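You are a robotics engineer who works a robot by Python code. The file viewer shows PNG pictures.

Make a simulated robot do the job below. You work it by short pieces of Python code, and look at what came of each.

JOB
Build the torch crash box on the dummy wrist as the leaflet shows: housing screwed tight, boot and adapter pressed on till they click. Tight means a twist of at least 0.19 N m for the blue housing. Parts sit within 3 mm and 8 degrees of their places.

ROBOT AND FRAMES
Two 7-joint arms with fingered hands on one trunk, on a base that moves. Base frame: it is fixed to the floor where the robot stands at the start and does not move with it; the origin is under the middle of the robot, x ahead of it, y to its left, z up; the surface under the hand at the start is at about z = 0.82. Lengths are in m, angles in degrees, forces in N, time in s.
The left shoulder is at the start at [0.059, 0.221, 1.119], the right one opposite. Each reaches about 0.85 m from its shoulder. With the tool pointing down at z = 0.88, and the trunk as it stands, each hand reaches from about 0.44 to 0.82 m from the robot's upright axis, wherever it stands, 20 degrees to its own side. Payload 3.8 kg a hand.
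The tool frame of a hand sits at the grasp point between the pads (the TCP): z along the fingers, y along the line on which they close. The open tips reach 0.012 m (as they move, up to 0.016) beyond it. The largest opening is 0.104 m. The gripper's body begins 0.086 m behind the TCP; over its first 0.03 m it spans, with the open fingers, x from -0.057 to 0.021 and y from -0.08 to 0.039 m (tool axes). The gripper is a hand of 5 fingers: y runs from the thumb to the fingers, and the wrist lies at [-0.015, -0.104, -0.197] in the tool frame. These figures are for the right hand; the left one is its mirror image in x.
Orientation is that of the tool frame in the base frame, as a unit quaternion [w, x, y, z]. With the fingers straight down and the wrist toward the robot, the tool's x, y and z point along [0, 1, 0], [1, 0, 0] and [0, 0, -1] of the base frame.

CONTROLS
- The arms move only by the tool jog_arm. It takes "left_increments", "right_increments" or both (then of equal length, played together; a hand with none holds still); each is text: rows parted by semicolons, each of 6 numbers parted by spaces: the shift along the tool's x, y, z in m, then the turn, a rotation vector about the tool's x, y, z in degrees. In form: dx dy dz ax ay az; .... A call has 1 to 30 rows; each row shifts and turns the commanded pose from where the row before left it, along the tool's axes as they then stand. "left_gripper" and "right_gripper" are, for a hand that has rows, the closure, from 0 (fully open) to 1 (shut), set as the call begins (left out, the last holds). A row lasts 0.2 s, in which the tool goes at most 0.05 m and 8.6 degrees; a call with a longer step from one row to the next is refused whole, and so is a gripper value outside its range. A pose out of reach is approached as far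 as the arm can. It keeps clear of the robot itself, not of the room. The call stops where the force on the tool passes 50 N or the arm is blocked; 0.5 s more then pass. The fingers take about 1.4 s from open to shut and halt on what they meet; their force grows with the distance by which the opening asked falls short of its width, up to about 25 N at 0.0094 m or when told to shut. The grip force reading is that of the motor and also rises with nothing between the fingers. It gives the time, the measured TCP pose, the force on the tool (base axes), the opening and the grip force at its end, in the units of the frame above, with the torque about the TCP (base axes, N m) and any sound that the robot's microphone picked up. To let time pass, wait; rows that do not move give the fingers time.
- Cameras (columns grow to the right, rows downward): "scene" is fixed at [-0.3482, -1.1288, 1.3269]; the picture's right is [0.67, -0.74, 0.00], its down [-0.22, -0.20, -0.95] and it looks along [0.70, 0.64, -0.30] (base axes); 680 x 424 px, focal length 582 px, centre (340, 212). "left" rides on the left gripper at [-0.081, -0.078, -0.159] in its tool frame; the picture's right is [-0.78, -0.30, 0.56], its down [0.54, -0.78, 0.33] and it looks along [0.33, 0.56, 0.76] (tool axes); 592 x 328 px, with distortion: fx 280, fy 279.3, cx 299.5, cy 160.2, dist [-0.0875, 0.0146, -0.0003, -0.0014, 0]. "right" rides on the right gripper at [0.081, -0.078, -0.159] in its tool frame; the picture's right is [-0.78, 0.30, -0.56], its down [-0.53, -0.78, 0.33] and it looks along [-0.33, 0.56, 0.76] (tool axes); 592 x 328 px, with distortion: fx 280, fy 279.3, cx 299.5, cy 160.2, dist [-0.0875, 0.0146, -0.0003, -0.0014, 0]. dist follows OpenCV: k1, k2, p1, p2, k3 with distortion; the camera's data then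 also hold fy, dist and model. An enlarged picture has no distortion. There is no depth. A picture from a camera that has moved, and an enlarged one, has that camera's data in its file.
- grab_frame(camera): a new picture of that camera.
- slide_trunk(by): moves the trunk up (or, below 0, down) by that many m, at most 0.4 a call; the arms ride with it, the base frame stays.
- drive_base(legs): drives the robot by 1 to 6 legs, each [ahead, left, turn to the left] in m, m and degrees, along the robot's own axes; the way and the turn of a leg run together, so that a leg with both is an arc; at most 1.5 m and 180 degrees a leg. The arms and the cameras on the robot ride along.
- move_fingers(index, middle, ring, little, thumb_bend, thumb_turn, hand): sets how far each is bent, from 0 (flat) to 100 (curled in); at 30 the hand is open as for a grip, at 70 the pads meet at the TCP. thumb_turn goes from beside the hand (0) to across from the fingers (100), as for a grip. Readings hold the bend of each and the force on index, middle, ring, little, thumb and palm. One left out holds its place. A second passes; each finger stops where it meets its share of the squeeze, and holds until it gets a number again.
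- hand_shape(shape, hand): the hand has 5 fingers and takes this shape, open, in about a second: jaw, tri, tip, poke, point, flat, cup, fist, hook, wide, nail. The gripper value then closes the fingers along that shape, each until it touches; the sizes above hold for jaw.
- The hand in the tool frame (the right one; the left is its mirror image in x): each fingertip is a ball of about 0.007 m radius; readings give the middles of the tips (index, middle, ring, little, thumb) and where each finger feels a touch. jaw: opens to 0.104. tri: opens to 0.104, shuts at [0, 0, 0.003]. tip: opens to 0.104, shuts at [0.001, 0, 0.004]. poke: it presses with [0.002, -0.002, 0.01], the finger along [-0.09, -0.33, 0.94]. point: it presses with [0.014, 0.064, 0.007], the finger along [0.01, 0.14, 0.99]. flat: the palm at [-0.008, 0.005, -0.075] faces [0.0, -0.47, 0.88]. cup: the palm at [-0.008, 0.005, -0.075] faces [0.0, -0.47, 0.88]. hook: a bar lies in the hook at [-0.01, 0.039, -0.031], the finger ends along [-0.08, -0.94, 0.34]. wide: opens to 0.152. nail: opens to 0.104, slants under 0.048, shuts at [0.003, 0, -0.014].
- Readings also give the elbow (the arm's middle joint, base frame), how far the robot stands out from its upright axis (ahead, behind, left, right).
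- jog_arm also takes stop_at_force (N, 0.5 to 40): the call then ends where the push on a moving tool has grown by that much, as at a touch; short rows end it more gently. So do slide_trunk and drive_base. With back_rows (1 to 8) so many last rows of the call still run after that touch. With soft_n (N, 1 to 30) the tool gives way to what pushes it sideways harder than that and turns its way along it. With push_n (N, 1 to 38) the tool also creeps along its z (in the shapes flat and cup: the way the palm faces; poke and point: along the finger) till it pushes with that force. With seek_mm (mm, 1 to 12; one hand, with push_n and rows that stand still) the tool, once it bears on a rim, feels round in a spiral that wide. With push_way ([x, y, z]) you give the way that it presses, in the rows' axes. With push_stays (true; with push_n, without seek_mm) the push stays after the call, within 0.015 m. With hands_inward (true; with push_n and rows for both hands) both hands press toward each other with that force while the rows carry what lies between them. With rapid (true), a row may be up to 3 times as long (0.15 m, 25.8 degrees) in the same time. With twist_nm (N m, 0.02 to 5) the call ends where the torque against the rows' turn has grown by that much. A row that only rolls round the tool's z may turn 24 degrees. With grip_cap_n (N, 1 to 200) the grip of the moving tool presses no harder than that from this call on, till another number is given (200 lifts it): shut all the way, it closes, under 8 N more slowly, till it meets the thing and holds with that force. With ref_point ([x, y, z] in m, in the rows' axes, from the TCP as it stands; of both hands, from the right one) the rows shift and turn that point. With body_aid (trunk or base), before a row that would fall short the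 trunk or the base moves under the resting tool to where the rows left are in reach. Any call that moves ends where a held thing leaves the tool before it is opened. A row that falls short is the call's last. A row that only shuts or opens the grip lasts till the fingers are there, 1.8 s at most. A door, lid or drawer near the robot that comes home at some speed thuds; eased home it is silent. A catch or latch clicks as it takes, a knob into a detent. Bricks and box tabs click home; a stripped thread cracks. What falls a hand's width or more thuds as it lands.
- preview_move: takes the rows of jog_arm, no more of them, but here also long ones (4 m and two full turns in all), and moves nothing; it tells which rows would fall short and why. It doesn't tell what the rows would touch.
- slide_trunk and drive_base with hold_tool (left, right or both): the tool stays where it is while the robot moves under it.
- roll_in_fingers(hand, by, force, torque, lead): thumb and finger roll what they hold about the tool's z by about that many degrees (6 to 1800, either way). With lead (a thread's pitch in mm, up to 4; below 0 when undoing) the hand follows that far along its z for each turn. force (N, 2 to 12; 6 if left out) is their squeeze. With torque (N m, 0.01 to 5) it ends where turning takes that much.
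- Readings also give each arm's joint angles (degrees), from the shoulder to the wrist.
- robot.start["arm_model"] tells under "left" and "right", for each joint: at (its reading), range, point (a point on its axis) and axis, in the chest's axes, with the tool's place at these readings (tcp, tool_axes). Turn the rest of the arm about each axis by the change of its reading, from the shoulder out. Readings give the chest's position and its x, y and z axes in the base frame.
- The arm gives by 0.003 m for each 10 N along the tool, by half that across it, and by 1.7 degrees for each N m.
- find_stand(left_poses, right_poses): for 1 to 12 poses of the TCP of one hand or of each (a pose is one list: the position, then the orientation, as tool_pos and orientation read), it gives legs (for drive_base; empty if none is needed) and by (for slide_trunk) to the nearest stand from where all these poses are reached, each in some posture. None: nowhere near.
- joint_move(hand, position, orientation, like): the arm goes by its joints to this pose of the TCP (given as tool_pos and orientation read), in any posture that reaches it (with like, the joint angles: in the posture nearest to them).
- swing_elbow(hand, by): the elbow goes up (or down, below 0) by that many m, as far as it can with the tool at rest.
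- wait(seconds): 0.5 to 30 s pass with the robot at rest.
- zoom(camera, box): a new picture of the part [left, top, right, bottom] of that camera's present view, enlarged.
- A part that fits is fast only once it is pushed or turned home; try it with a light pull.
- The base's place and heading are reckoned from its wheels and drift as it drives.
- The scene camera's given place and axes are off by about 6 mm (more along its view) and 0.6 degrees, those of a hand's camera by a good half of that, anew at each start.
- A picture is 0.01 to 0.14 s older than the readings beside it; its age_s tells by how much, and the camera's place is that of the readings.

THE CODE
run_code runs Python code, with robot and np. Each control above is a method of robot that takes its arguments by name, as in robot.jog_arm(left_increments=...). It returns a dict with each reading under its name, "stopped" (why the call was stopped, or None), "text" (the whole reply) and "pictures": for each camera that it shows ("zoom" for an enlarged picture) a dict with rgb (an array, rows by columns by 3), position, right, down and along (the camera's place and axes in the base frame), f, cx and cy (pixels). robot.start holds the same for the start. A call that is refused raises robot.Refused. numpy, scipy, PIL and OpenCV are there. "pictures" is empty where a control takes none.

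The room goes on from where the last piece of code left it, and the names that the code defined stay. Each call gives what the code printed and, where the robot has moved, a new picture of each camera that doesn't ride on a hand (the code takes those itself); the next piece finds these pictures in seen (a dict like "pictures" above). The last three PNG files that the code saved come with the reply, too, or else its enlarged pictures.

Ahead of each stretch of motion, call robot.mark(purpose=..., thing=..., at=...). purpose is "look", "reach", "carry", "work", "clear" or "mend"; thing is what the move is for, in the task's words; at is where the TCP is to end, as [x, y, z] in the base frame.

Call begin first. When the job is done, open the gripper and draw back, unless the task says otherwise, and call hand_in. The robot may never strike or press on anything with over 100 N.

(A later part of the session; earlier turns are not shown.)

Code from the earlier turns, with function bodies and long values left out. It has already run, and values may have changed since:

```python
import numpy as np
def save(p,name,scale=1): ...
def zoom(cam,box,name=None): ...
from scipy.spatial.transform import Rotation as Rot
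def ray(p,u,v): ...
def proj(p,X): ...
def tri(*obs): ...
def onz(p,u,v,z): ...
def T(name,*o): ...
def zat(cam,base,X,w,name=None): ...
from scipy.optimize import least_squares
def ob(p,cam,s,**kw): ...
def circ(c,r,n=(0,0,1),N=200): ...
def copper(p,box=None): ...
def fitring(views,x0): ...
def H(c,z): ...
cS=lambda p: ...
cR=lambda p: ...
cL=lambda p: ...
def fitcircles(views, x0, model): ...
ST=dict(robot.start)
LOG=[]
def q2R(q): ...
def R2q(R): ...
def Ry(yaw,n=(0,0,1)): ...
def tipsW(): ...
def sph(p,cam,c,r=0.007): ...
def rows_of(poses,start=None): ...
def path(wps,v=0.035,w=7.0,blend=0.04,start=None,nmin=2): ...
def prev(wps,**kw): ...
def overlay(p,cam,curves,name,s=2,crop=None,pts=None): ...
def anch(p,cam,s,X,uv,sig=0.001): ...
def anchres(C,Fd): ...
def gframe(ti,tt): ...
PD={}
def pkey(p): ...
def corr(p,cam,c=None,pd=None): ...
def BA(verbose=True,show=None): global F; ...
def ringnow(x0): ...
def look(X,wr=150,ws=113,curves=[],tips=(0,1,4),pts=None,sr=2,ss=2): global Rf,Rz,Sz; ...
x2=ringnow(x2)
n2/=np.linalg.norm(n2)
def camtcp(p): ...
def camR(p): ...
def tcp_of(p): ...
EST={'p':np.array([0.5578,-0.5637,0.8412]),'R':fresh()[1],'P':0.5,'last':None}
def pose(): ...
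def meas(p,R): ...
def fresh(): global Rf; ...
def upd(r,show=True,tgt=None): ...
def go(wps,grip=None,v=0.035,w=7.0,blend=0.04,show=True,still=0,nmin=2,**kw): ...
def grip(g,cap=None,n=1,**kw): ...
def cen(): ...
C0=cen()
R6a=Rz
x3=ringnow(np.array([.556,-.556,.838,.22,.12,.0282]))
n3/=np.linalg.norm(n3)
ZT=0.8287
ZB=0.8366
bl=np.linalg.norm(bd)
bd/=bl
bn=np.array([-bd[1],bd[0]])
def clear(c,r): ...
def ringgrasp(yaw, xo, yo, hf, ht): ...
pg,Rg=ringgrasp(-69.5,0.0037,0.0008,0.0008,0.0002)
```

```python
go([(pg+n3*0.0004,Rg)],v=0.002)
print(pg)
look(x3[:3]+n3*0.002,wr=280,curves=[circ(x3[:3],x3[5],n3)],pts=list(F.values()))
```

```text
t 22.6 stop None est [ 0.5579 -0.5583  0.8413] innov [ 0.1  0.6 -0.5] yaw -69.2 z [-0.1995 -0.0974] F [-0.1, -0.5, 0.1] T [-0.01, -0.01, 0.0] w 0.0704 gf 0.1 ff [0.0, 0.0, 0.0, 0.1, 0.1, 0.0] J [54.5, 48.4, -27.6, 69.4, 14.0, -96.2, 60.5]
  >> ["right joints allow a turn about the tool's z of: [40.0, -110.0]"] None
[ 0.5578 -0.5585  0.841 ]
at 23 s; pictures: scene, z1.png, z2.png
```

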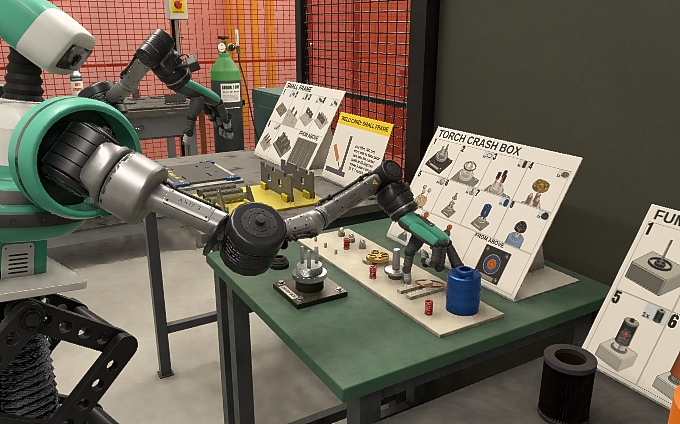

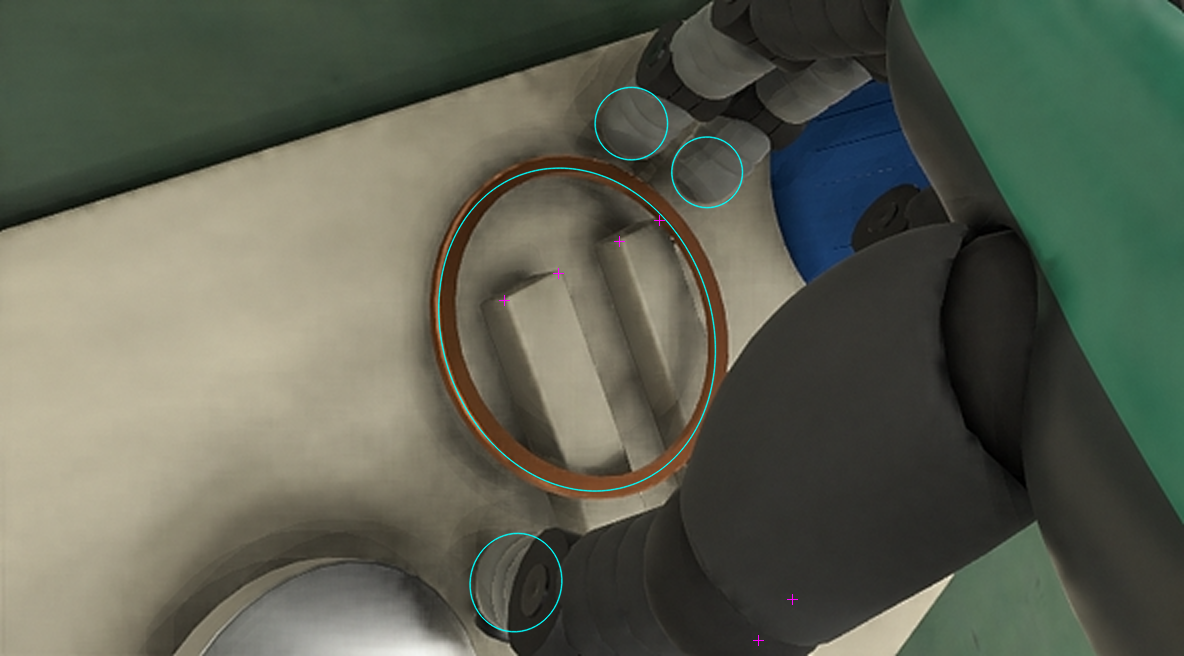

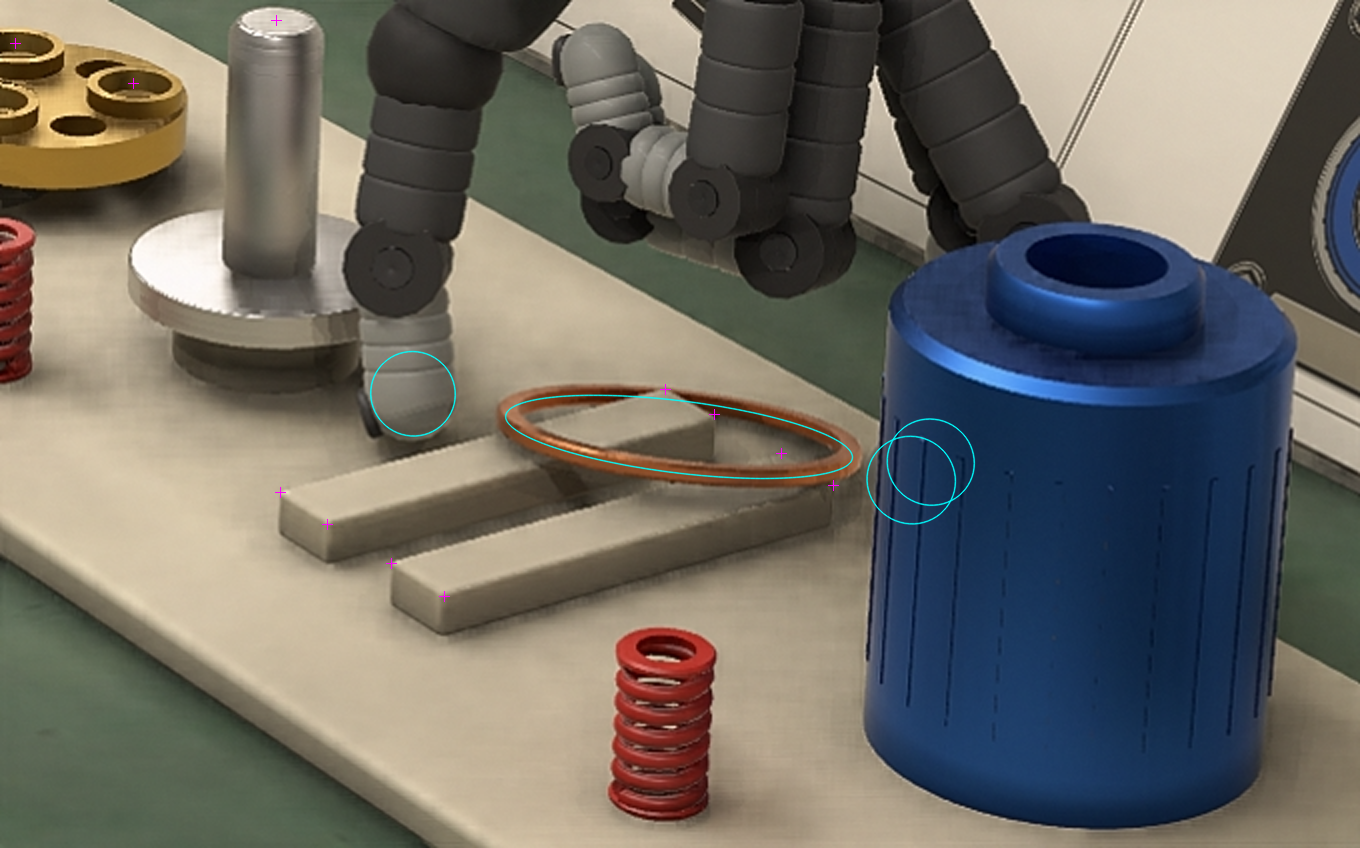

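```python
print(tcp_of(Rf)[0],ST['right_tool_pos'])
p,R=pose()
go([(p-n3*0.001,R)],v=0.002,grip=0.375)
print(tcp_of(Rf)[0],ST['right_tool_pos'],ST['right_fingertips'])
look(x3[:3]+n3*0.002,wr=280,curves=[circ(x3[:3],x3[5],n3)],pts=list(F.values()))
```

```text
[ 0.5595 -0.5585  0.8423] [0.558, -0.5579, 0.8409]
t 24.4 stop stopped in row 3 (right hand): the held thing left the tool; the commanded pose is now the measured one est [ 0.5575 -0.5568  0.8426] innov [0. 0. 0.] yaw -69.5 z [-0.1988 -0.0964] F [-0.8, 0.8, 1.1] T [-0.06, -0.05, 0.02] w 0.0662 gf 0.1 ff [1.3, 0.0, 0.1, 0.0, 0.0, 0.0] J [54.9, 49.4, -29.4, 69.9, 15.5, -96.2, 61.7]
  >> ["right joints allow a turn about the tool's z of: [40.0, -110.0]", 'stopped in row 3 (right hand): the held thing left the tool; the commanded pose is now the measured one'] [[0.0129, 0.043, 0.0125], None, None, None, None]
[ 0.5578 -0.5554  0.8417] [0.5575, -0.5568, 0.8426] [[0.0079, 0.0401, 0.0041], [-0.0093, 0.0392, 0.004], [-0.0255, -0.0066, -0.0557], [-0.0375, -0.0085, -0.0625], [0.0003, -0.0406, 0.003]]
at 24 s; pictures: scene, z1.png, z2.png
```

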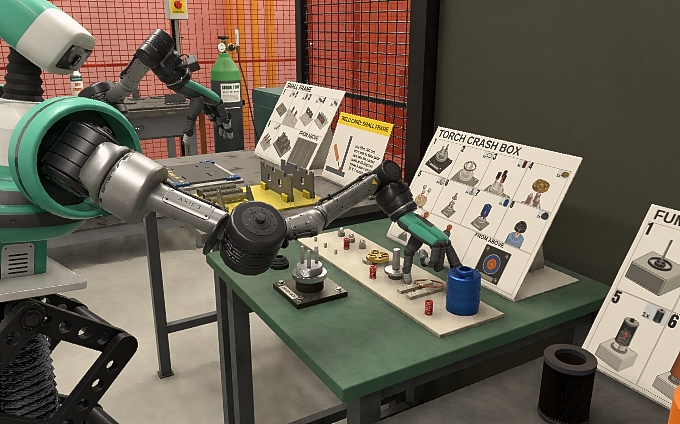

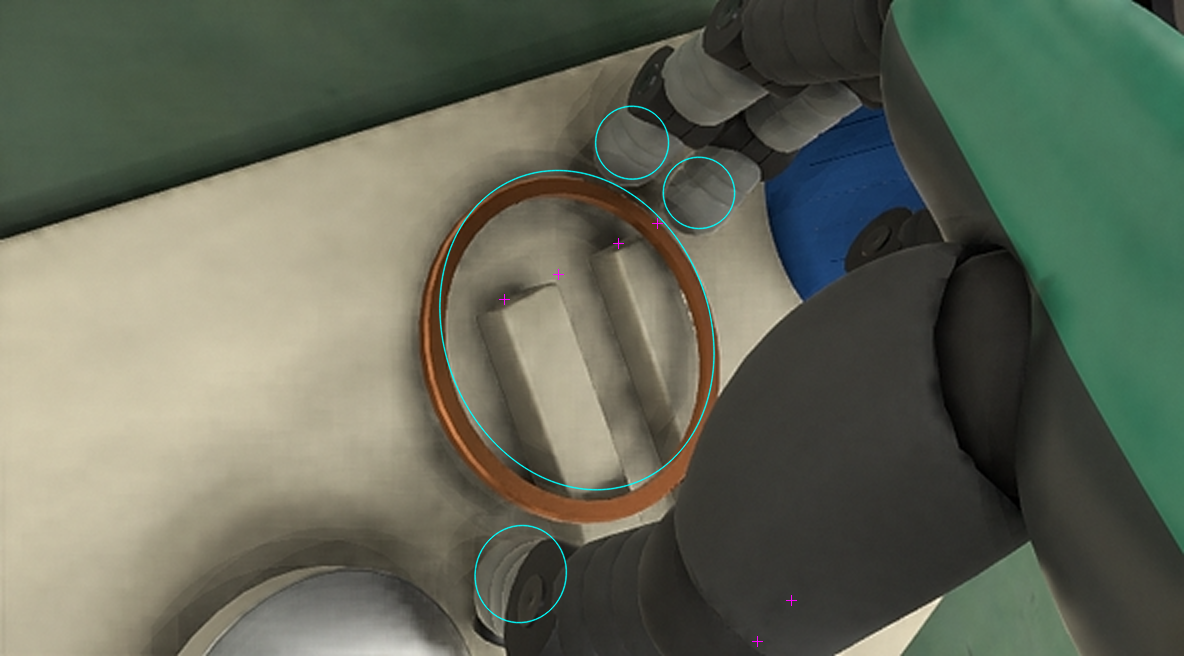

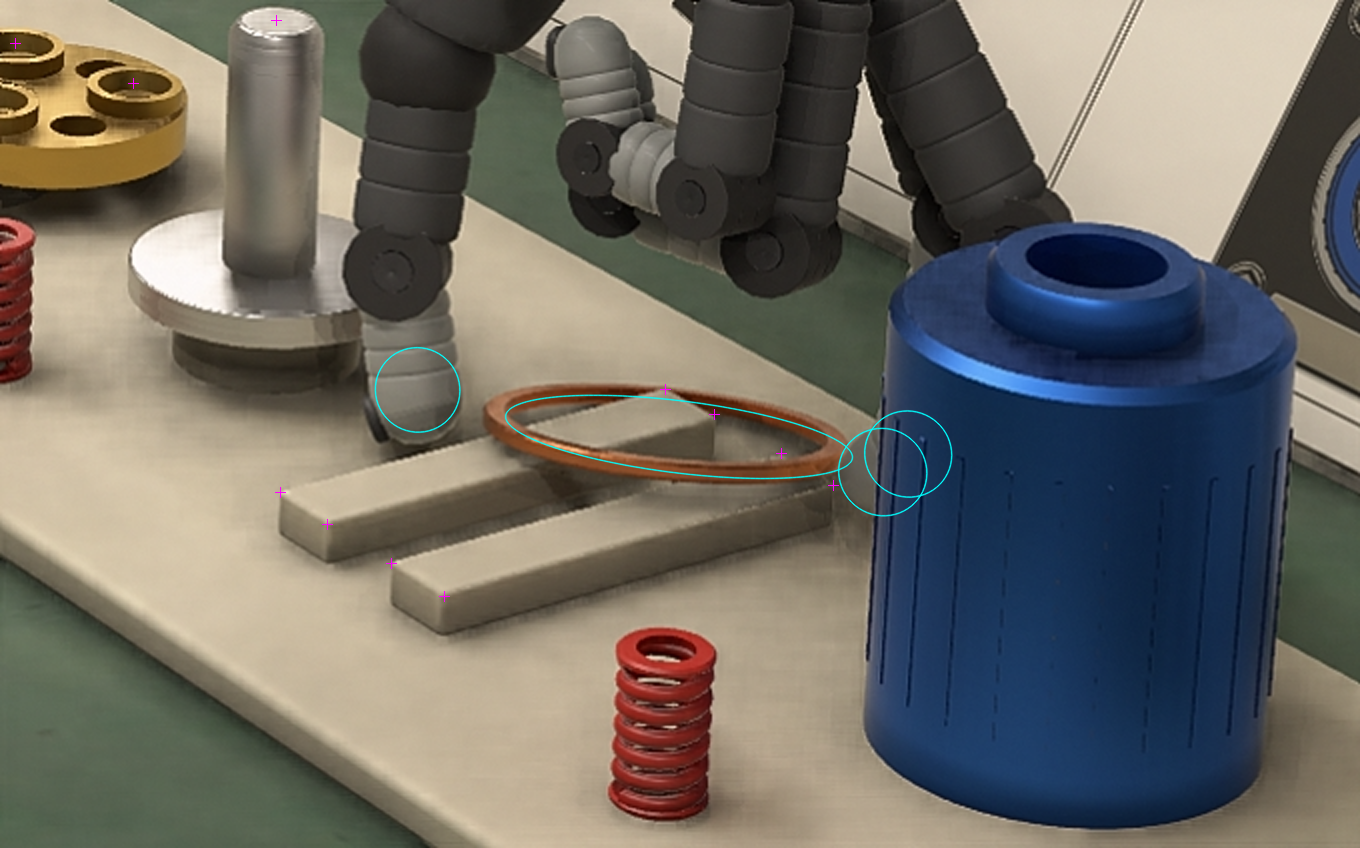

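```python
def localize(p,pts,s=2,sig=0.0003):
    # true pose error of one hand picture from known features
    def res(d):
        q=corr(p,'right',None,d); r=[]
        for k,uv in pts.items(): r.append((proj(q,F[k])-np.array(uv)/s)*np.linalg.norm(F[k]-q['position'])/p['f']/sig)
        return np.concatenate(r+[d/np.array([.0008]*3+[.002]*3)])
    d=least_squares(res,np.zeros(6),x_scale=.001).x; PD[pkey(p)]=d; return d
def truetcp(p):
    a,R=tcp_of(p); d=PD.get(pkey(p),np.zeros(6)); return a+d[:3],Rot.from_rotvec(d[3:]).as_matrix()@R
print(localize(Rz,dict(barF=(503,308),barE=(557,283),barG=(616,250))))
x4=ringnow(x3); n4=np.array([x4[3],x4[4],1]); n4/=np.linalg.norm(n4); print(x4)
p,R=truetcp(Rz); print(p,'ring in tool',R.T@(x4[:3]-p),R.T@n4)
for t in ([0.0085,0.036,0.0042],[-0.0085,0.034,0.004],[0,-0.036,0.0029]):
    c=p+R@np.array(t); print(c,'above ring plane',round((c-x4[:3])@n4*1000,1),'radial',round(np.linalg.norm(c-x4[:3])*1000,1))
overlay(Rz,'right',[circ(x4[:3],x4[5],n4)],'z1.png');
```

```text
[ 0.0008 -0.0009  0.0004 -0.0002 -0.     -0.0002]
[ 0.5598 -0.5561  0.8363  0.2018  0.0905  0.0284]
[ 0.5586 -0.5563  0.8422] ring in tool [0.0025 0.0001 0.0054] [-0.0081  0.0093 -0.9999]
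[ 0.5782 -0.5876  0.837 ] above ring plane 1.5 radial 36.4
[ 0.562  -0.5914  0.841 ] above ring plane 1.8 radial 35.7
[ 0.5454 -0.5229  0.8385] above ring plane 2.2 radial 36.2
at 24 s; pictures: z1.png
```

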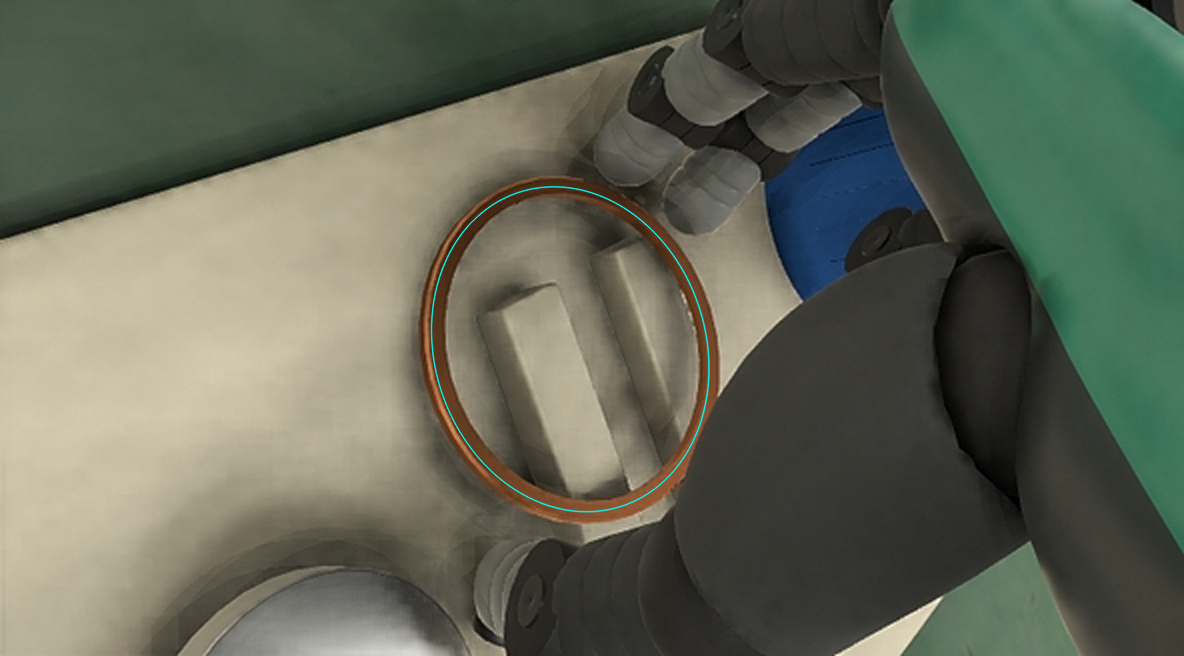

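```python
x3,n3=x4,n4
EST['p'],EST['R']=truetcp(Rz); EST['P']=0.15
pg,Rg=ringgrasp(-66.5,0.0040,0.0,0.0017,0.0002)
for nm,t in (('index c',[0.0085,0.036,0.0042]),('middle c',[-0.0085,0.034,0.0042]),('thumb',[0,-0.040,0.0029]),('thumb c',[0,-0.036,0.0029])):
    c=pg+Rg@np.array(t); print(nm,c,round(clear(c,0.007)*1000,1))
go([(pg,Rg)],v=0.002,w=2)
print(pg)
look(x3[:3]+n3*0.002,wr=280,curves=[circ(x3[:3],x3[5],n3)],pts=list(F.values()))
```

```text
index c [ 0.5785 -0.5872  0.8371] 1.4
middle c [ 0.5625 -0.5919  0.8407] -0.8
thumb [ 0.5403 -0.5209  0.8371] 1.4
thumb c [ 0.5419 -0.5246  0.8373] 1.6
t 25.5 stop None est [ 0.5573 -0.5573  0.8417] innov [ 0.8 -0.9  0.5] yaw -66.0 z [-0.1816 -0.1227] F [0.9, 0.6, 2.9] T [0.13, 0.03, -0.06] w 0.0659 gf 0.0 ff [0.1, 0.0, 0.1, 0.0, 2.5, 0.1] J [52.6, 51.2, -28.7, 73.1, 16.5, -94.2, 60.5]
  >> ["right joints allow a turn about the tool's z of: [50.0, -110.0]"] [None, None, None, None, [0.0036, -0.0459, 0.0128]]
[ 0.5571 -0.5571  0.8416]
at 26 s; pictures: scene, z1.png, z2.png
```

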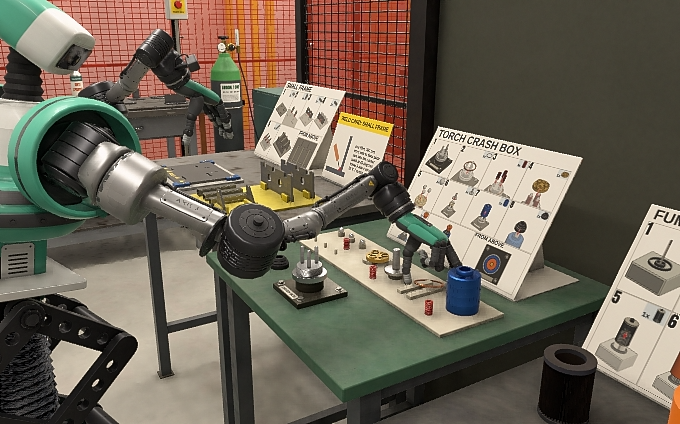

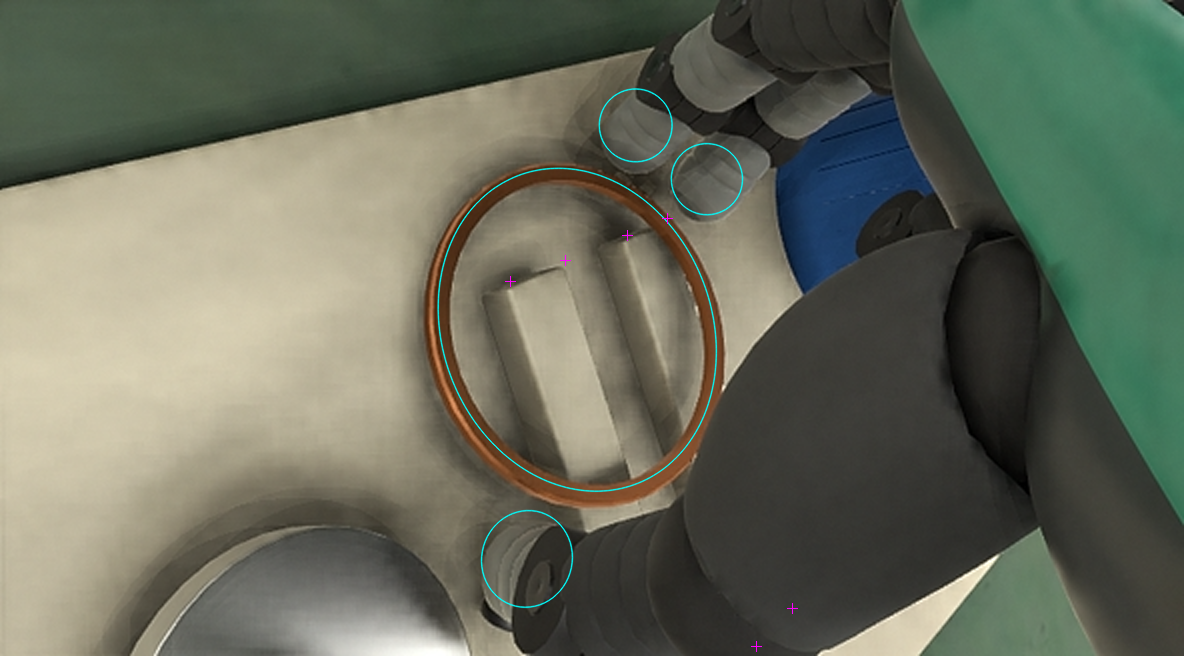

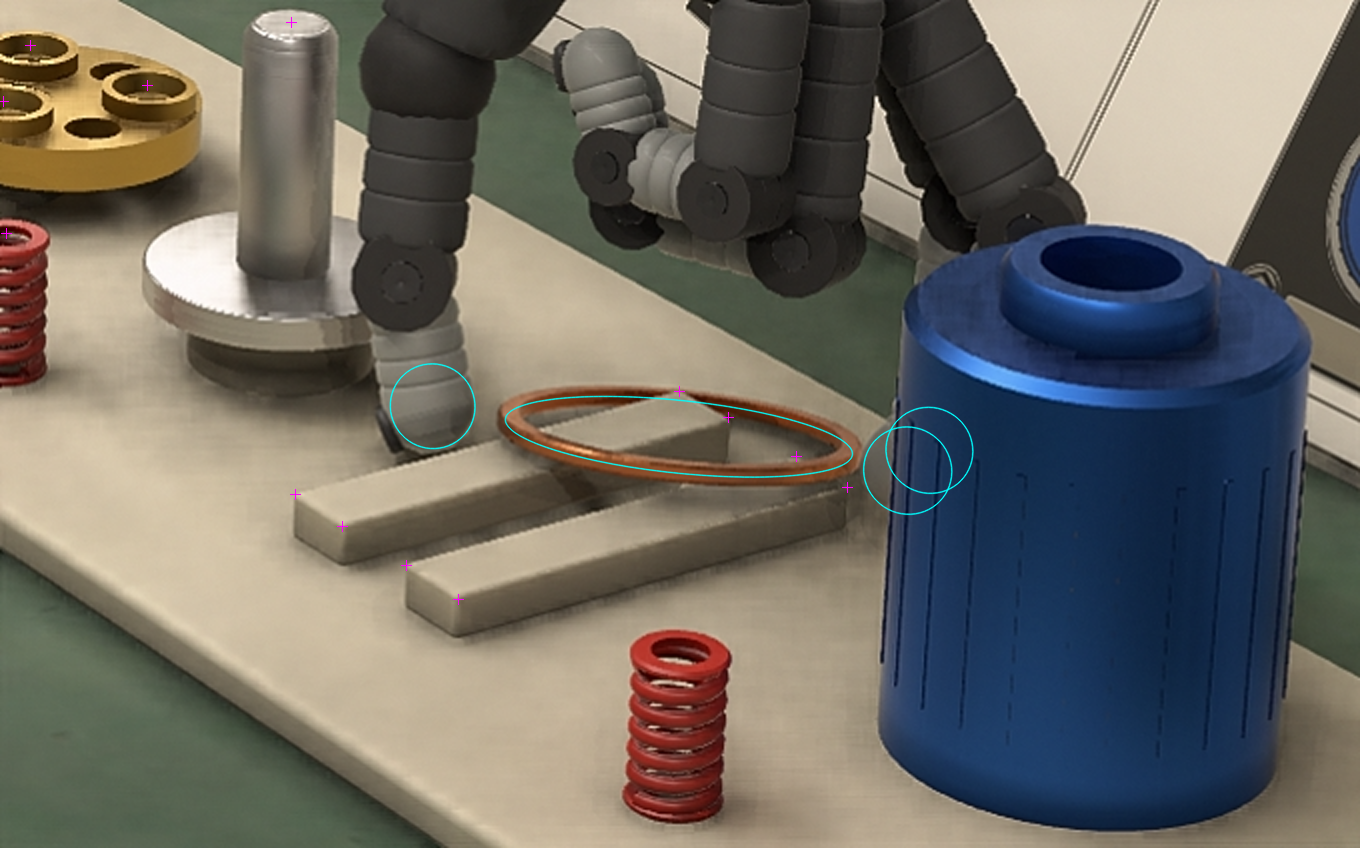

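```python
grip(0.6,cap=4)
look(x3[:3]+n3*0.002,wr=280,curves=[circ(x3[:3],x3[5],n3)],pts=list(F.values()))
```

```text
t 26.7 stop None est [ 0.5571 -0.5573  0.8418] innov [-1.2 -0.8  0.4] yaw -66.0 z [-0.1815 -0.1217] F [0.8, -1.1, 2.8] T [0.07, -0.03, -0.02] w 0.0535 gf 4.4 ff [3.2, 1.4, 0.0, 0.0, 5.6, 0.0] J [52.4, 51.4, -28.6, 73.4, 16.5, -94.2, 60.6]
  >> ["right joints allow a turn about the tool's z of: [50.0, -110.0]"] [[0.0089, 0.0284, 0.0049], [-0.0055, 0.0297, 0.0068], None, None, [0.0009, -0.0338, 0.0068]]
  tips [[0.0087, 0.034, 0.0035], [-0.0094, 0.0312, 0.0043], [-0.0018, -0.0358, 0.0028]]
at 27 s; pictures: scene, z1.png, z2.png
```

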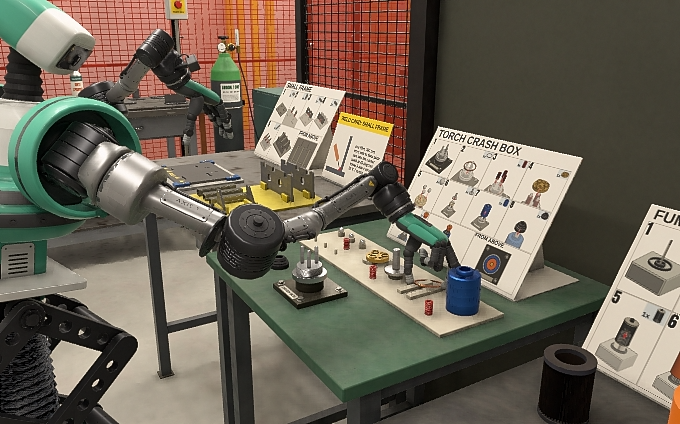

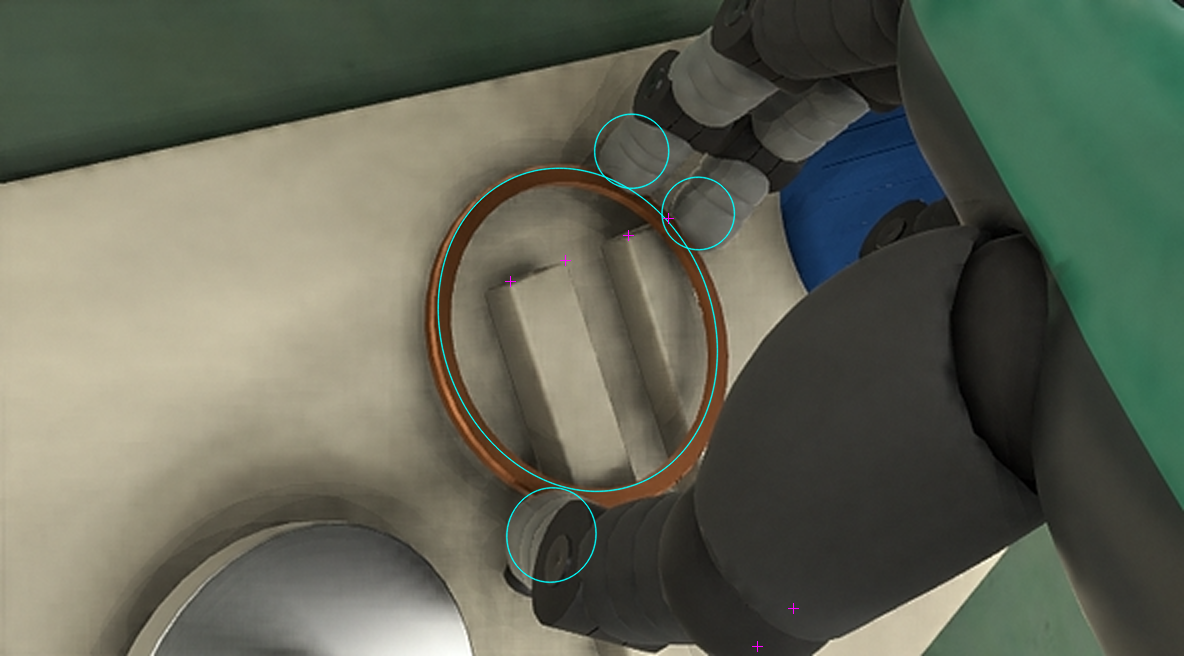

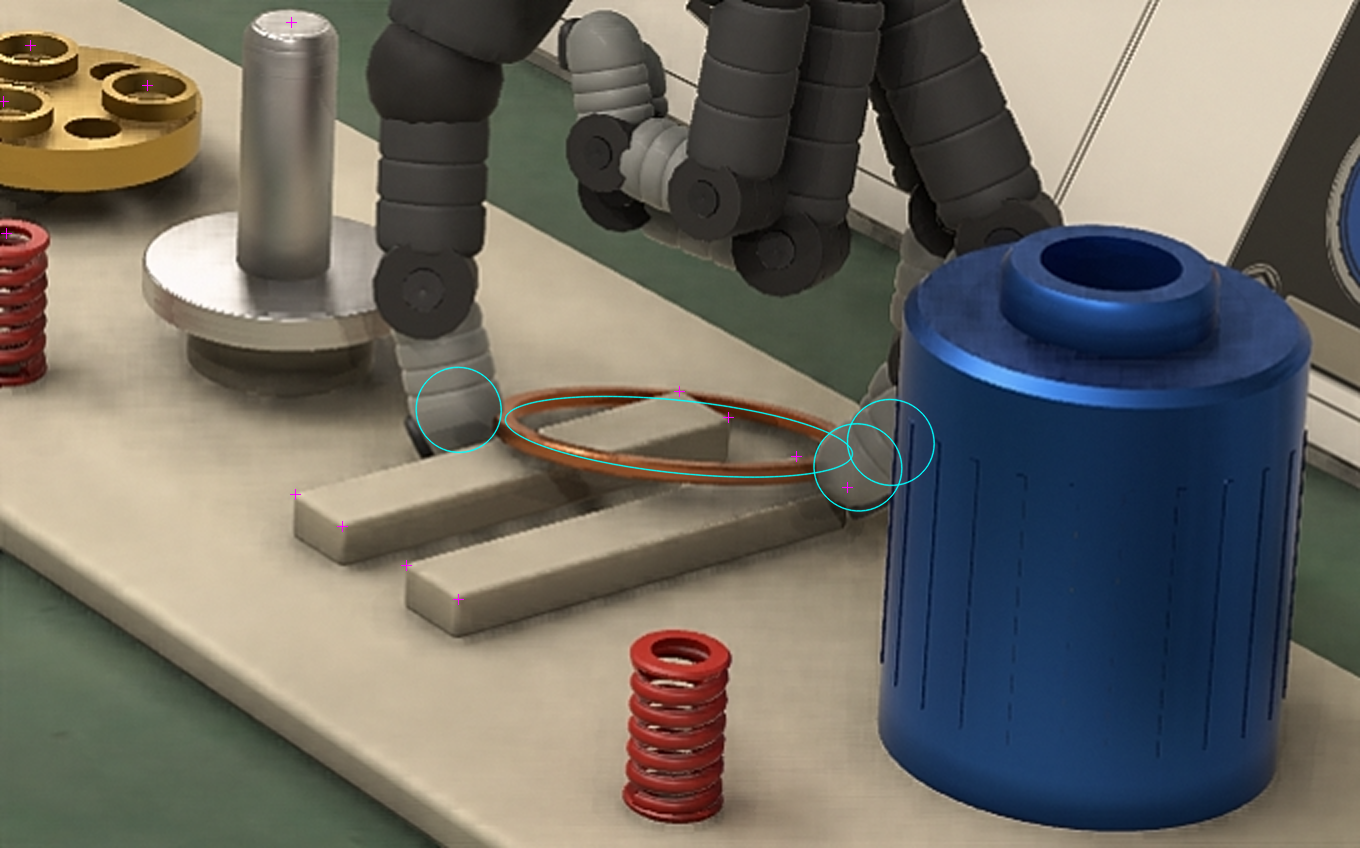

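```python
robot.mark(purpose='carry',thing='copper ring',at=[float(v) for v in H(C0,0.877)])
p,R=pose(); ro=R.T@(x3[:3]-p); rn=R.T@n3
go([(p+n3*0.016,R)],v=0.004)
p,R=pose(); c=p+R@ro
print([ST['right_fingertips'][i] for i in (0,1,4)])
look(c,wr=280,curves=[circ(c,x3[5],R@rn)])
```

```text
t 28.4 stop None est [ 0.5599 -0.556   0.8572] innov [-1.7 -0.6 -2. ] yaw -66.0 z [-0.1812 -0.1216] F [-0.4, -1.2, -0.2] T [-0.03, -0.01, 0.0] w 0.0535 gf 3.7 ff [2.9, 0.7, 0.0, 0.0, 3.6, 0.0] J [54.2, 51.1, -28.6, 73.4, 16.4, -95.7, 59.5]
  >> ["right joints allow a turn about the tool's z of: [50.0, -110.0]"] [[0.0081, 0.0284, 0.0034], [-0.0067, 0.026, 0.0052], None, None, [0.0012, -0.0298, 0.0033]]
[[0.0088, 0.0334, 0.0046], [-0.0087, 0.0312, 0.0045], [0.0003, -0.0358, 0.0036]]
at 28 s; pictures: scene, z1.png, z2.png
```

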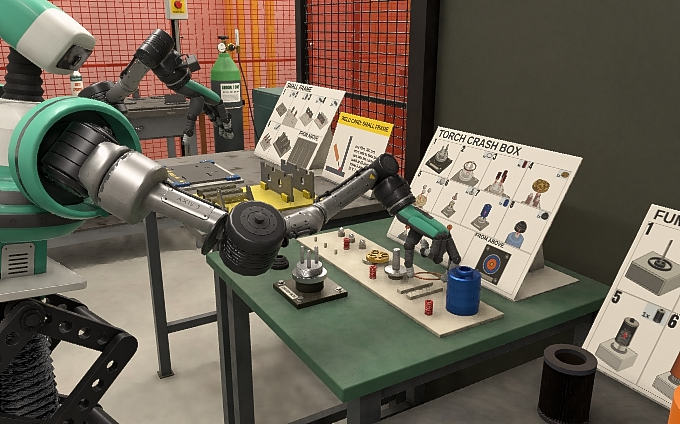

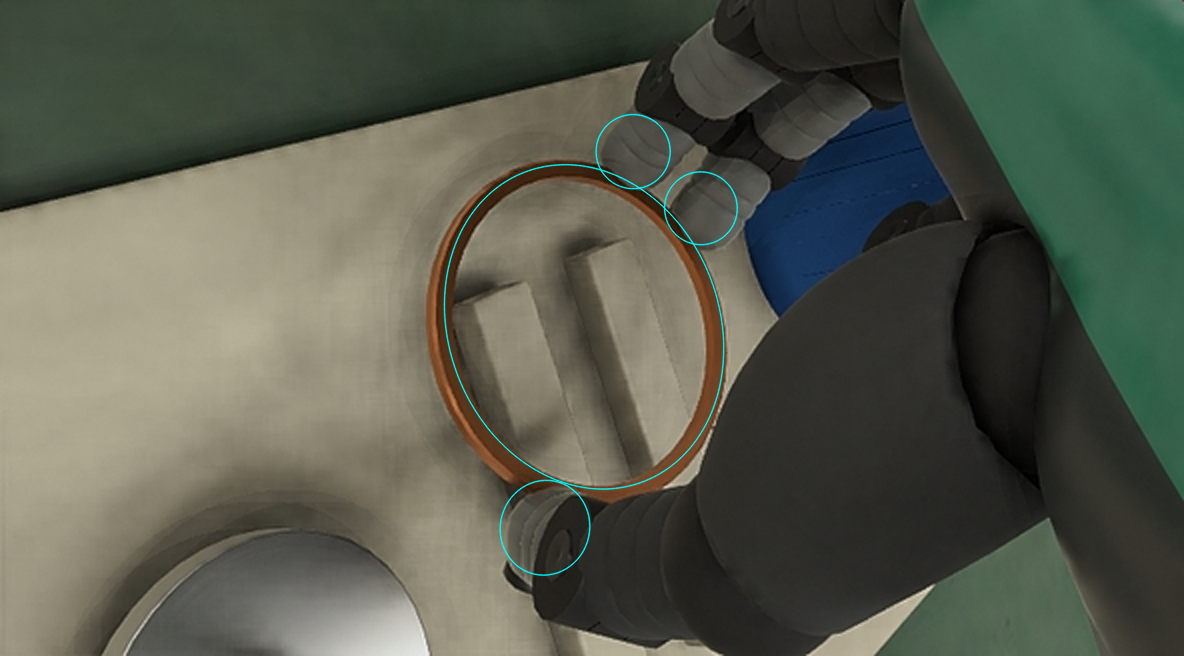

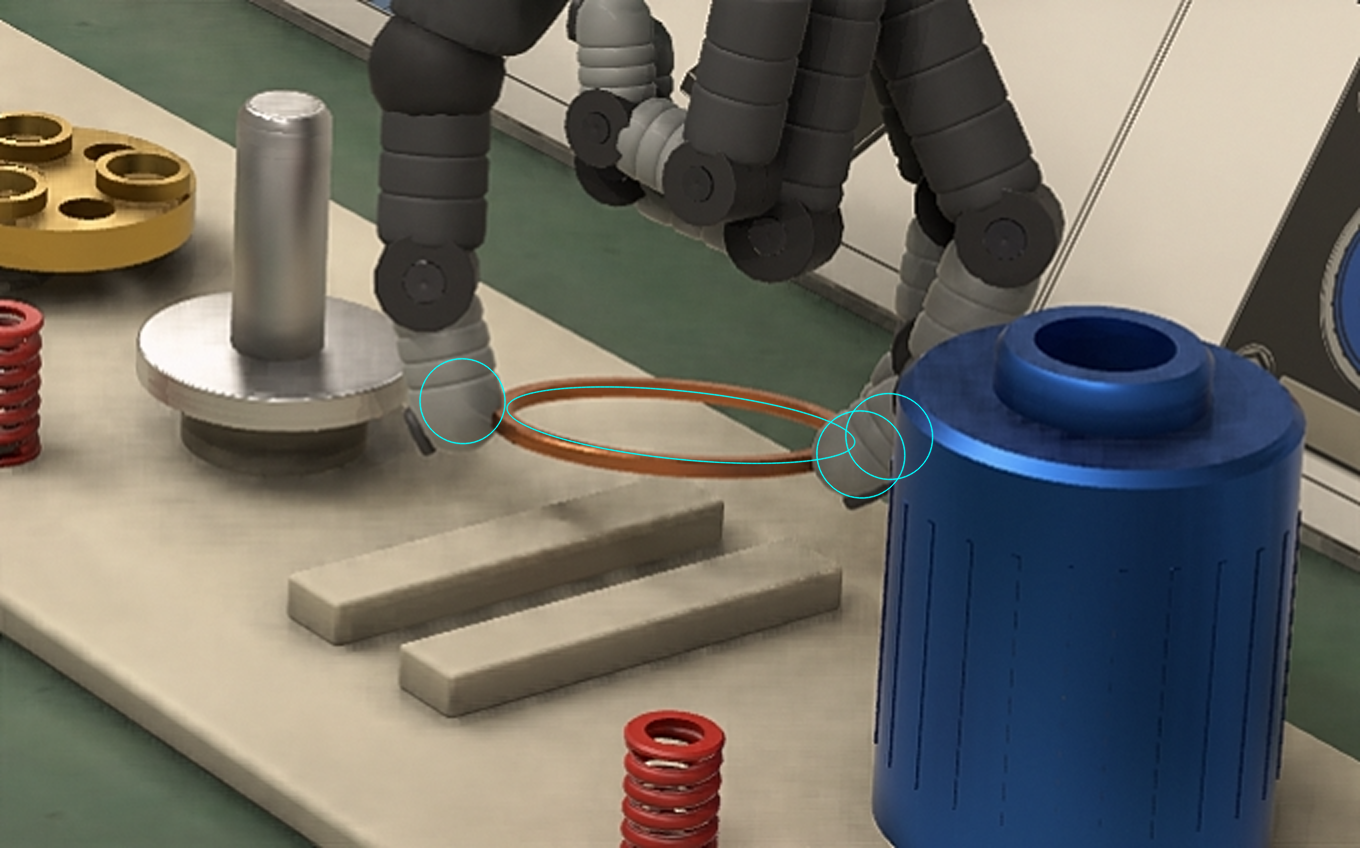

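```python
print(localize(Rz,dict(barF=(470,299),barE=(527,282),barG=(583,256),barH=(627,240))))
x5=ringnow(np.array([*c,x3[3],x3[4],x3[5]])); n5=np.array([x5[3],x5[4],1]); n5/=np.linalg.norm(n5)
p,R=truetcp(Rz); ro=R.T@(x5[:3]-p); rn=R.T@n5; print(x5,p,ro,rn)
EST['p'],EST['R']=p,R; EST['P']=0.15
def Rlevel(yaw,axis):
    # tool orientation with given yaw that makes the tool-frame vector 'axis' point straight up
    a=np.array(axis,float); a/=np.linalg.norm(a); z=-a; y=np.array([0,1.,0]); y-=z*(y@z); y/=np.linalg.norm(y)
    return Ry(yaw)@np.stack([np.cross(y,z),y,z],1).T
C0=cen(); Rp=Rlevel(-82,rn); pp=H(C0,0.926)-Rp@ro
go([(p+n5*0.03,R),(np.array([0.54,-0.54,0.94]),Ry(-70,(0.08,0.05,1))),(pp+[0,0,0.017],Rp),(pp,Rp)],v=0.025,blend=0.03)
p,R=pose(); c=p+R@ro
look(H(C0,0.905),wr=300,curves=[circ(c,0.0283,R@rn),circ(H(C0,C0[2]-0.035),0.0255)],pts=list(F.values()))
```

```text
[-0.     -0.0002  0.0005 -0.0003  0.0002  0.0007]
[ 0.5621 -0.554   0.8509  0.1743  0.0924  0.0284] [ 0.5602 -0.5566  0.8577] [ 0.0042 -0.0018  0.0059] [-0.0239  0.0255 -0.9994]
t 32.0 stop None est [ 0.3903 -0.3891  0.9318] innov [-2.2  0.8 -0.9] yaw -82.1 z [-0.0202 -0.0277] F [0.1, -0.6, -0.3] T [-0.01, 0.0, 0.01] w 0.0523 gf 3.8 ff [2.9, 0.8, 0.1, 0.0, 3.5, 0.0] J [109.6, 83.1, -98.8, 131.5, 61.1, -114.5, 123.4]
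  >> ["right joints allow a turn about the tool's z of: [0.0, -280.0]"] [[0.0085, 0.0286, 0.0049], [-0.0062, 0.0262, 0.005], None, None, [0.0009, -0.0301, 0.0026]]
at 32 s; pictures: scene, z1.png, z2.png
```

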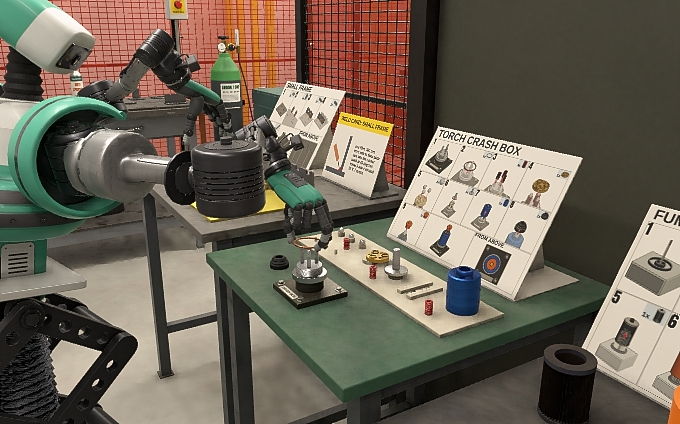

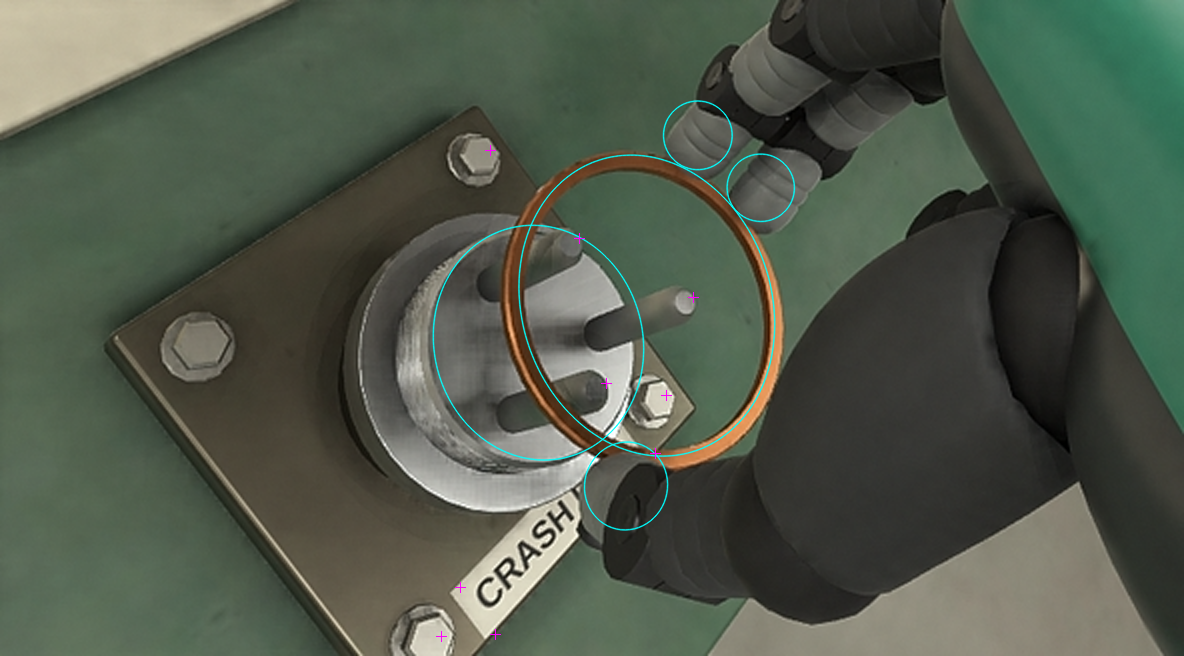

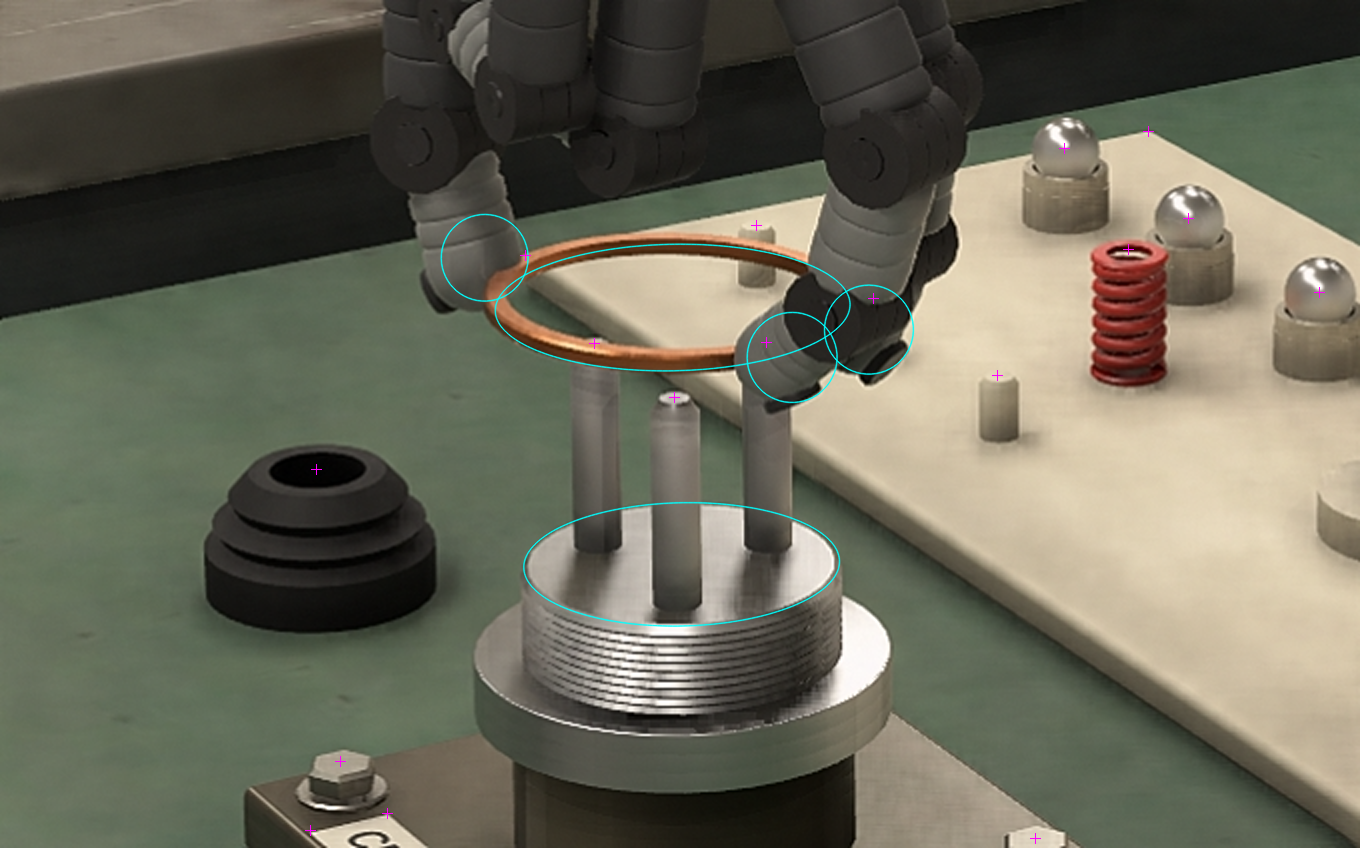

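```python
R7=Rf; R7a=Rz; S7=Sz
R7b=zat('right',cR(Rf),H(C0,0.905),150); overlay(R7b,'right',[],'z1.png',pts=list(F.values()))
R7c=zat('right',cR(Rf),F['labA'],130); overlay(R7c,'right',[],'z2.png',pts=list(F.values()))
R7d=zat('right',cR(Rf),(F['boltR']+F['boltL']*0+np.array([0.447,-0.36,0.839]))/2,190); overlay(R7d,'right',[],'z3.png',pts=list(F.values()))
```

```text
at 32 s; pictures: z1.png, z2.png, z3.png
```

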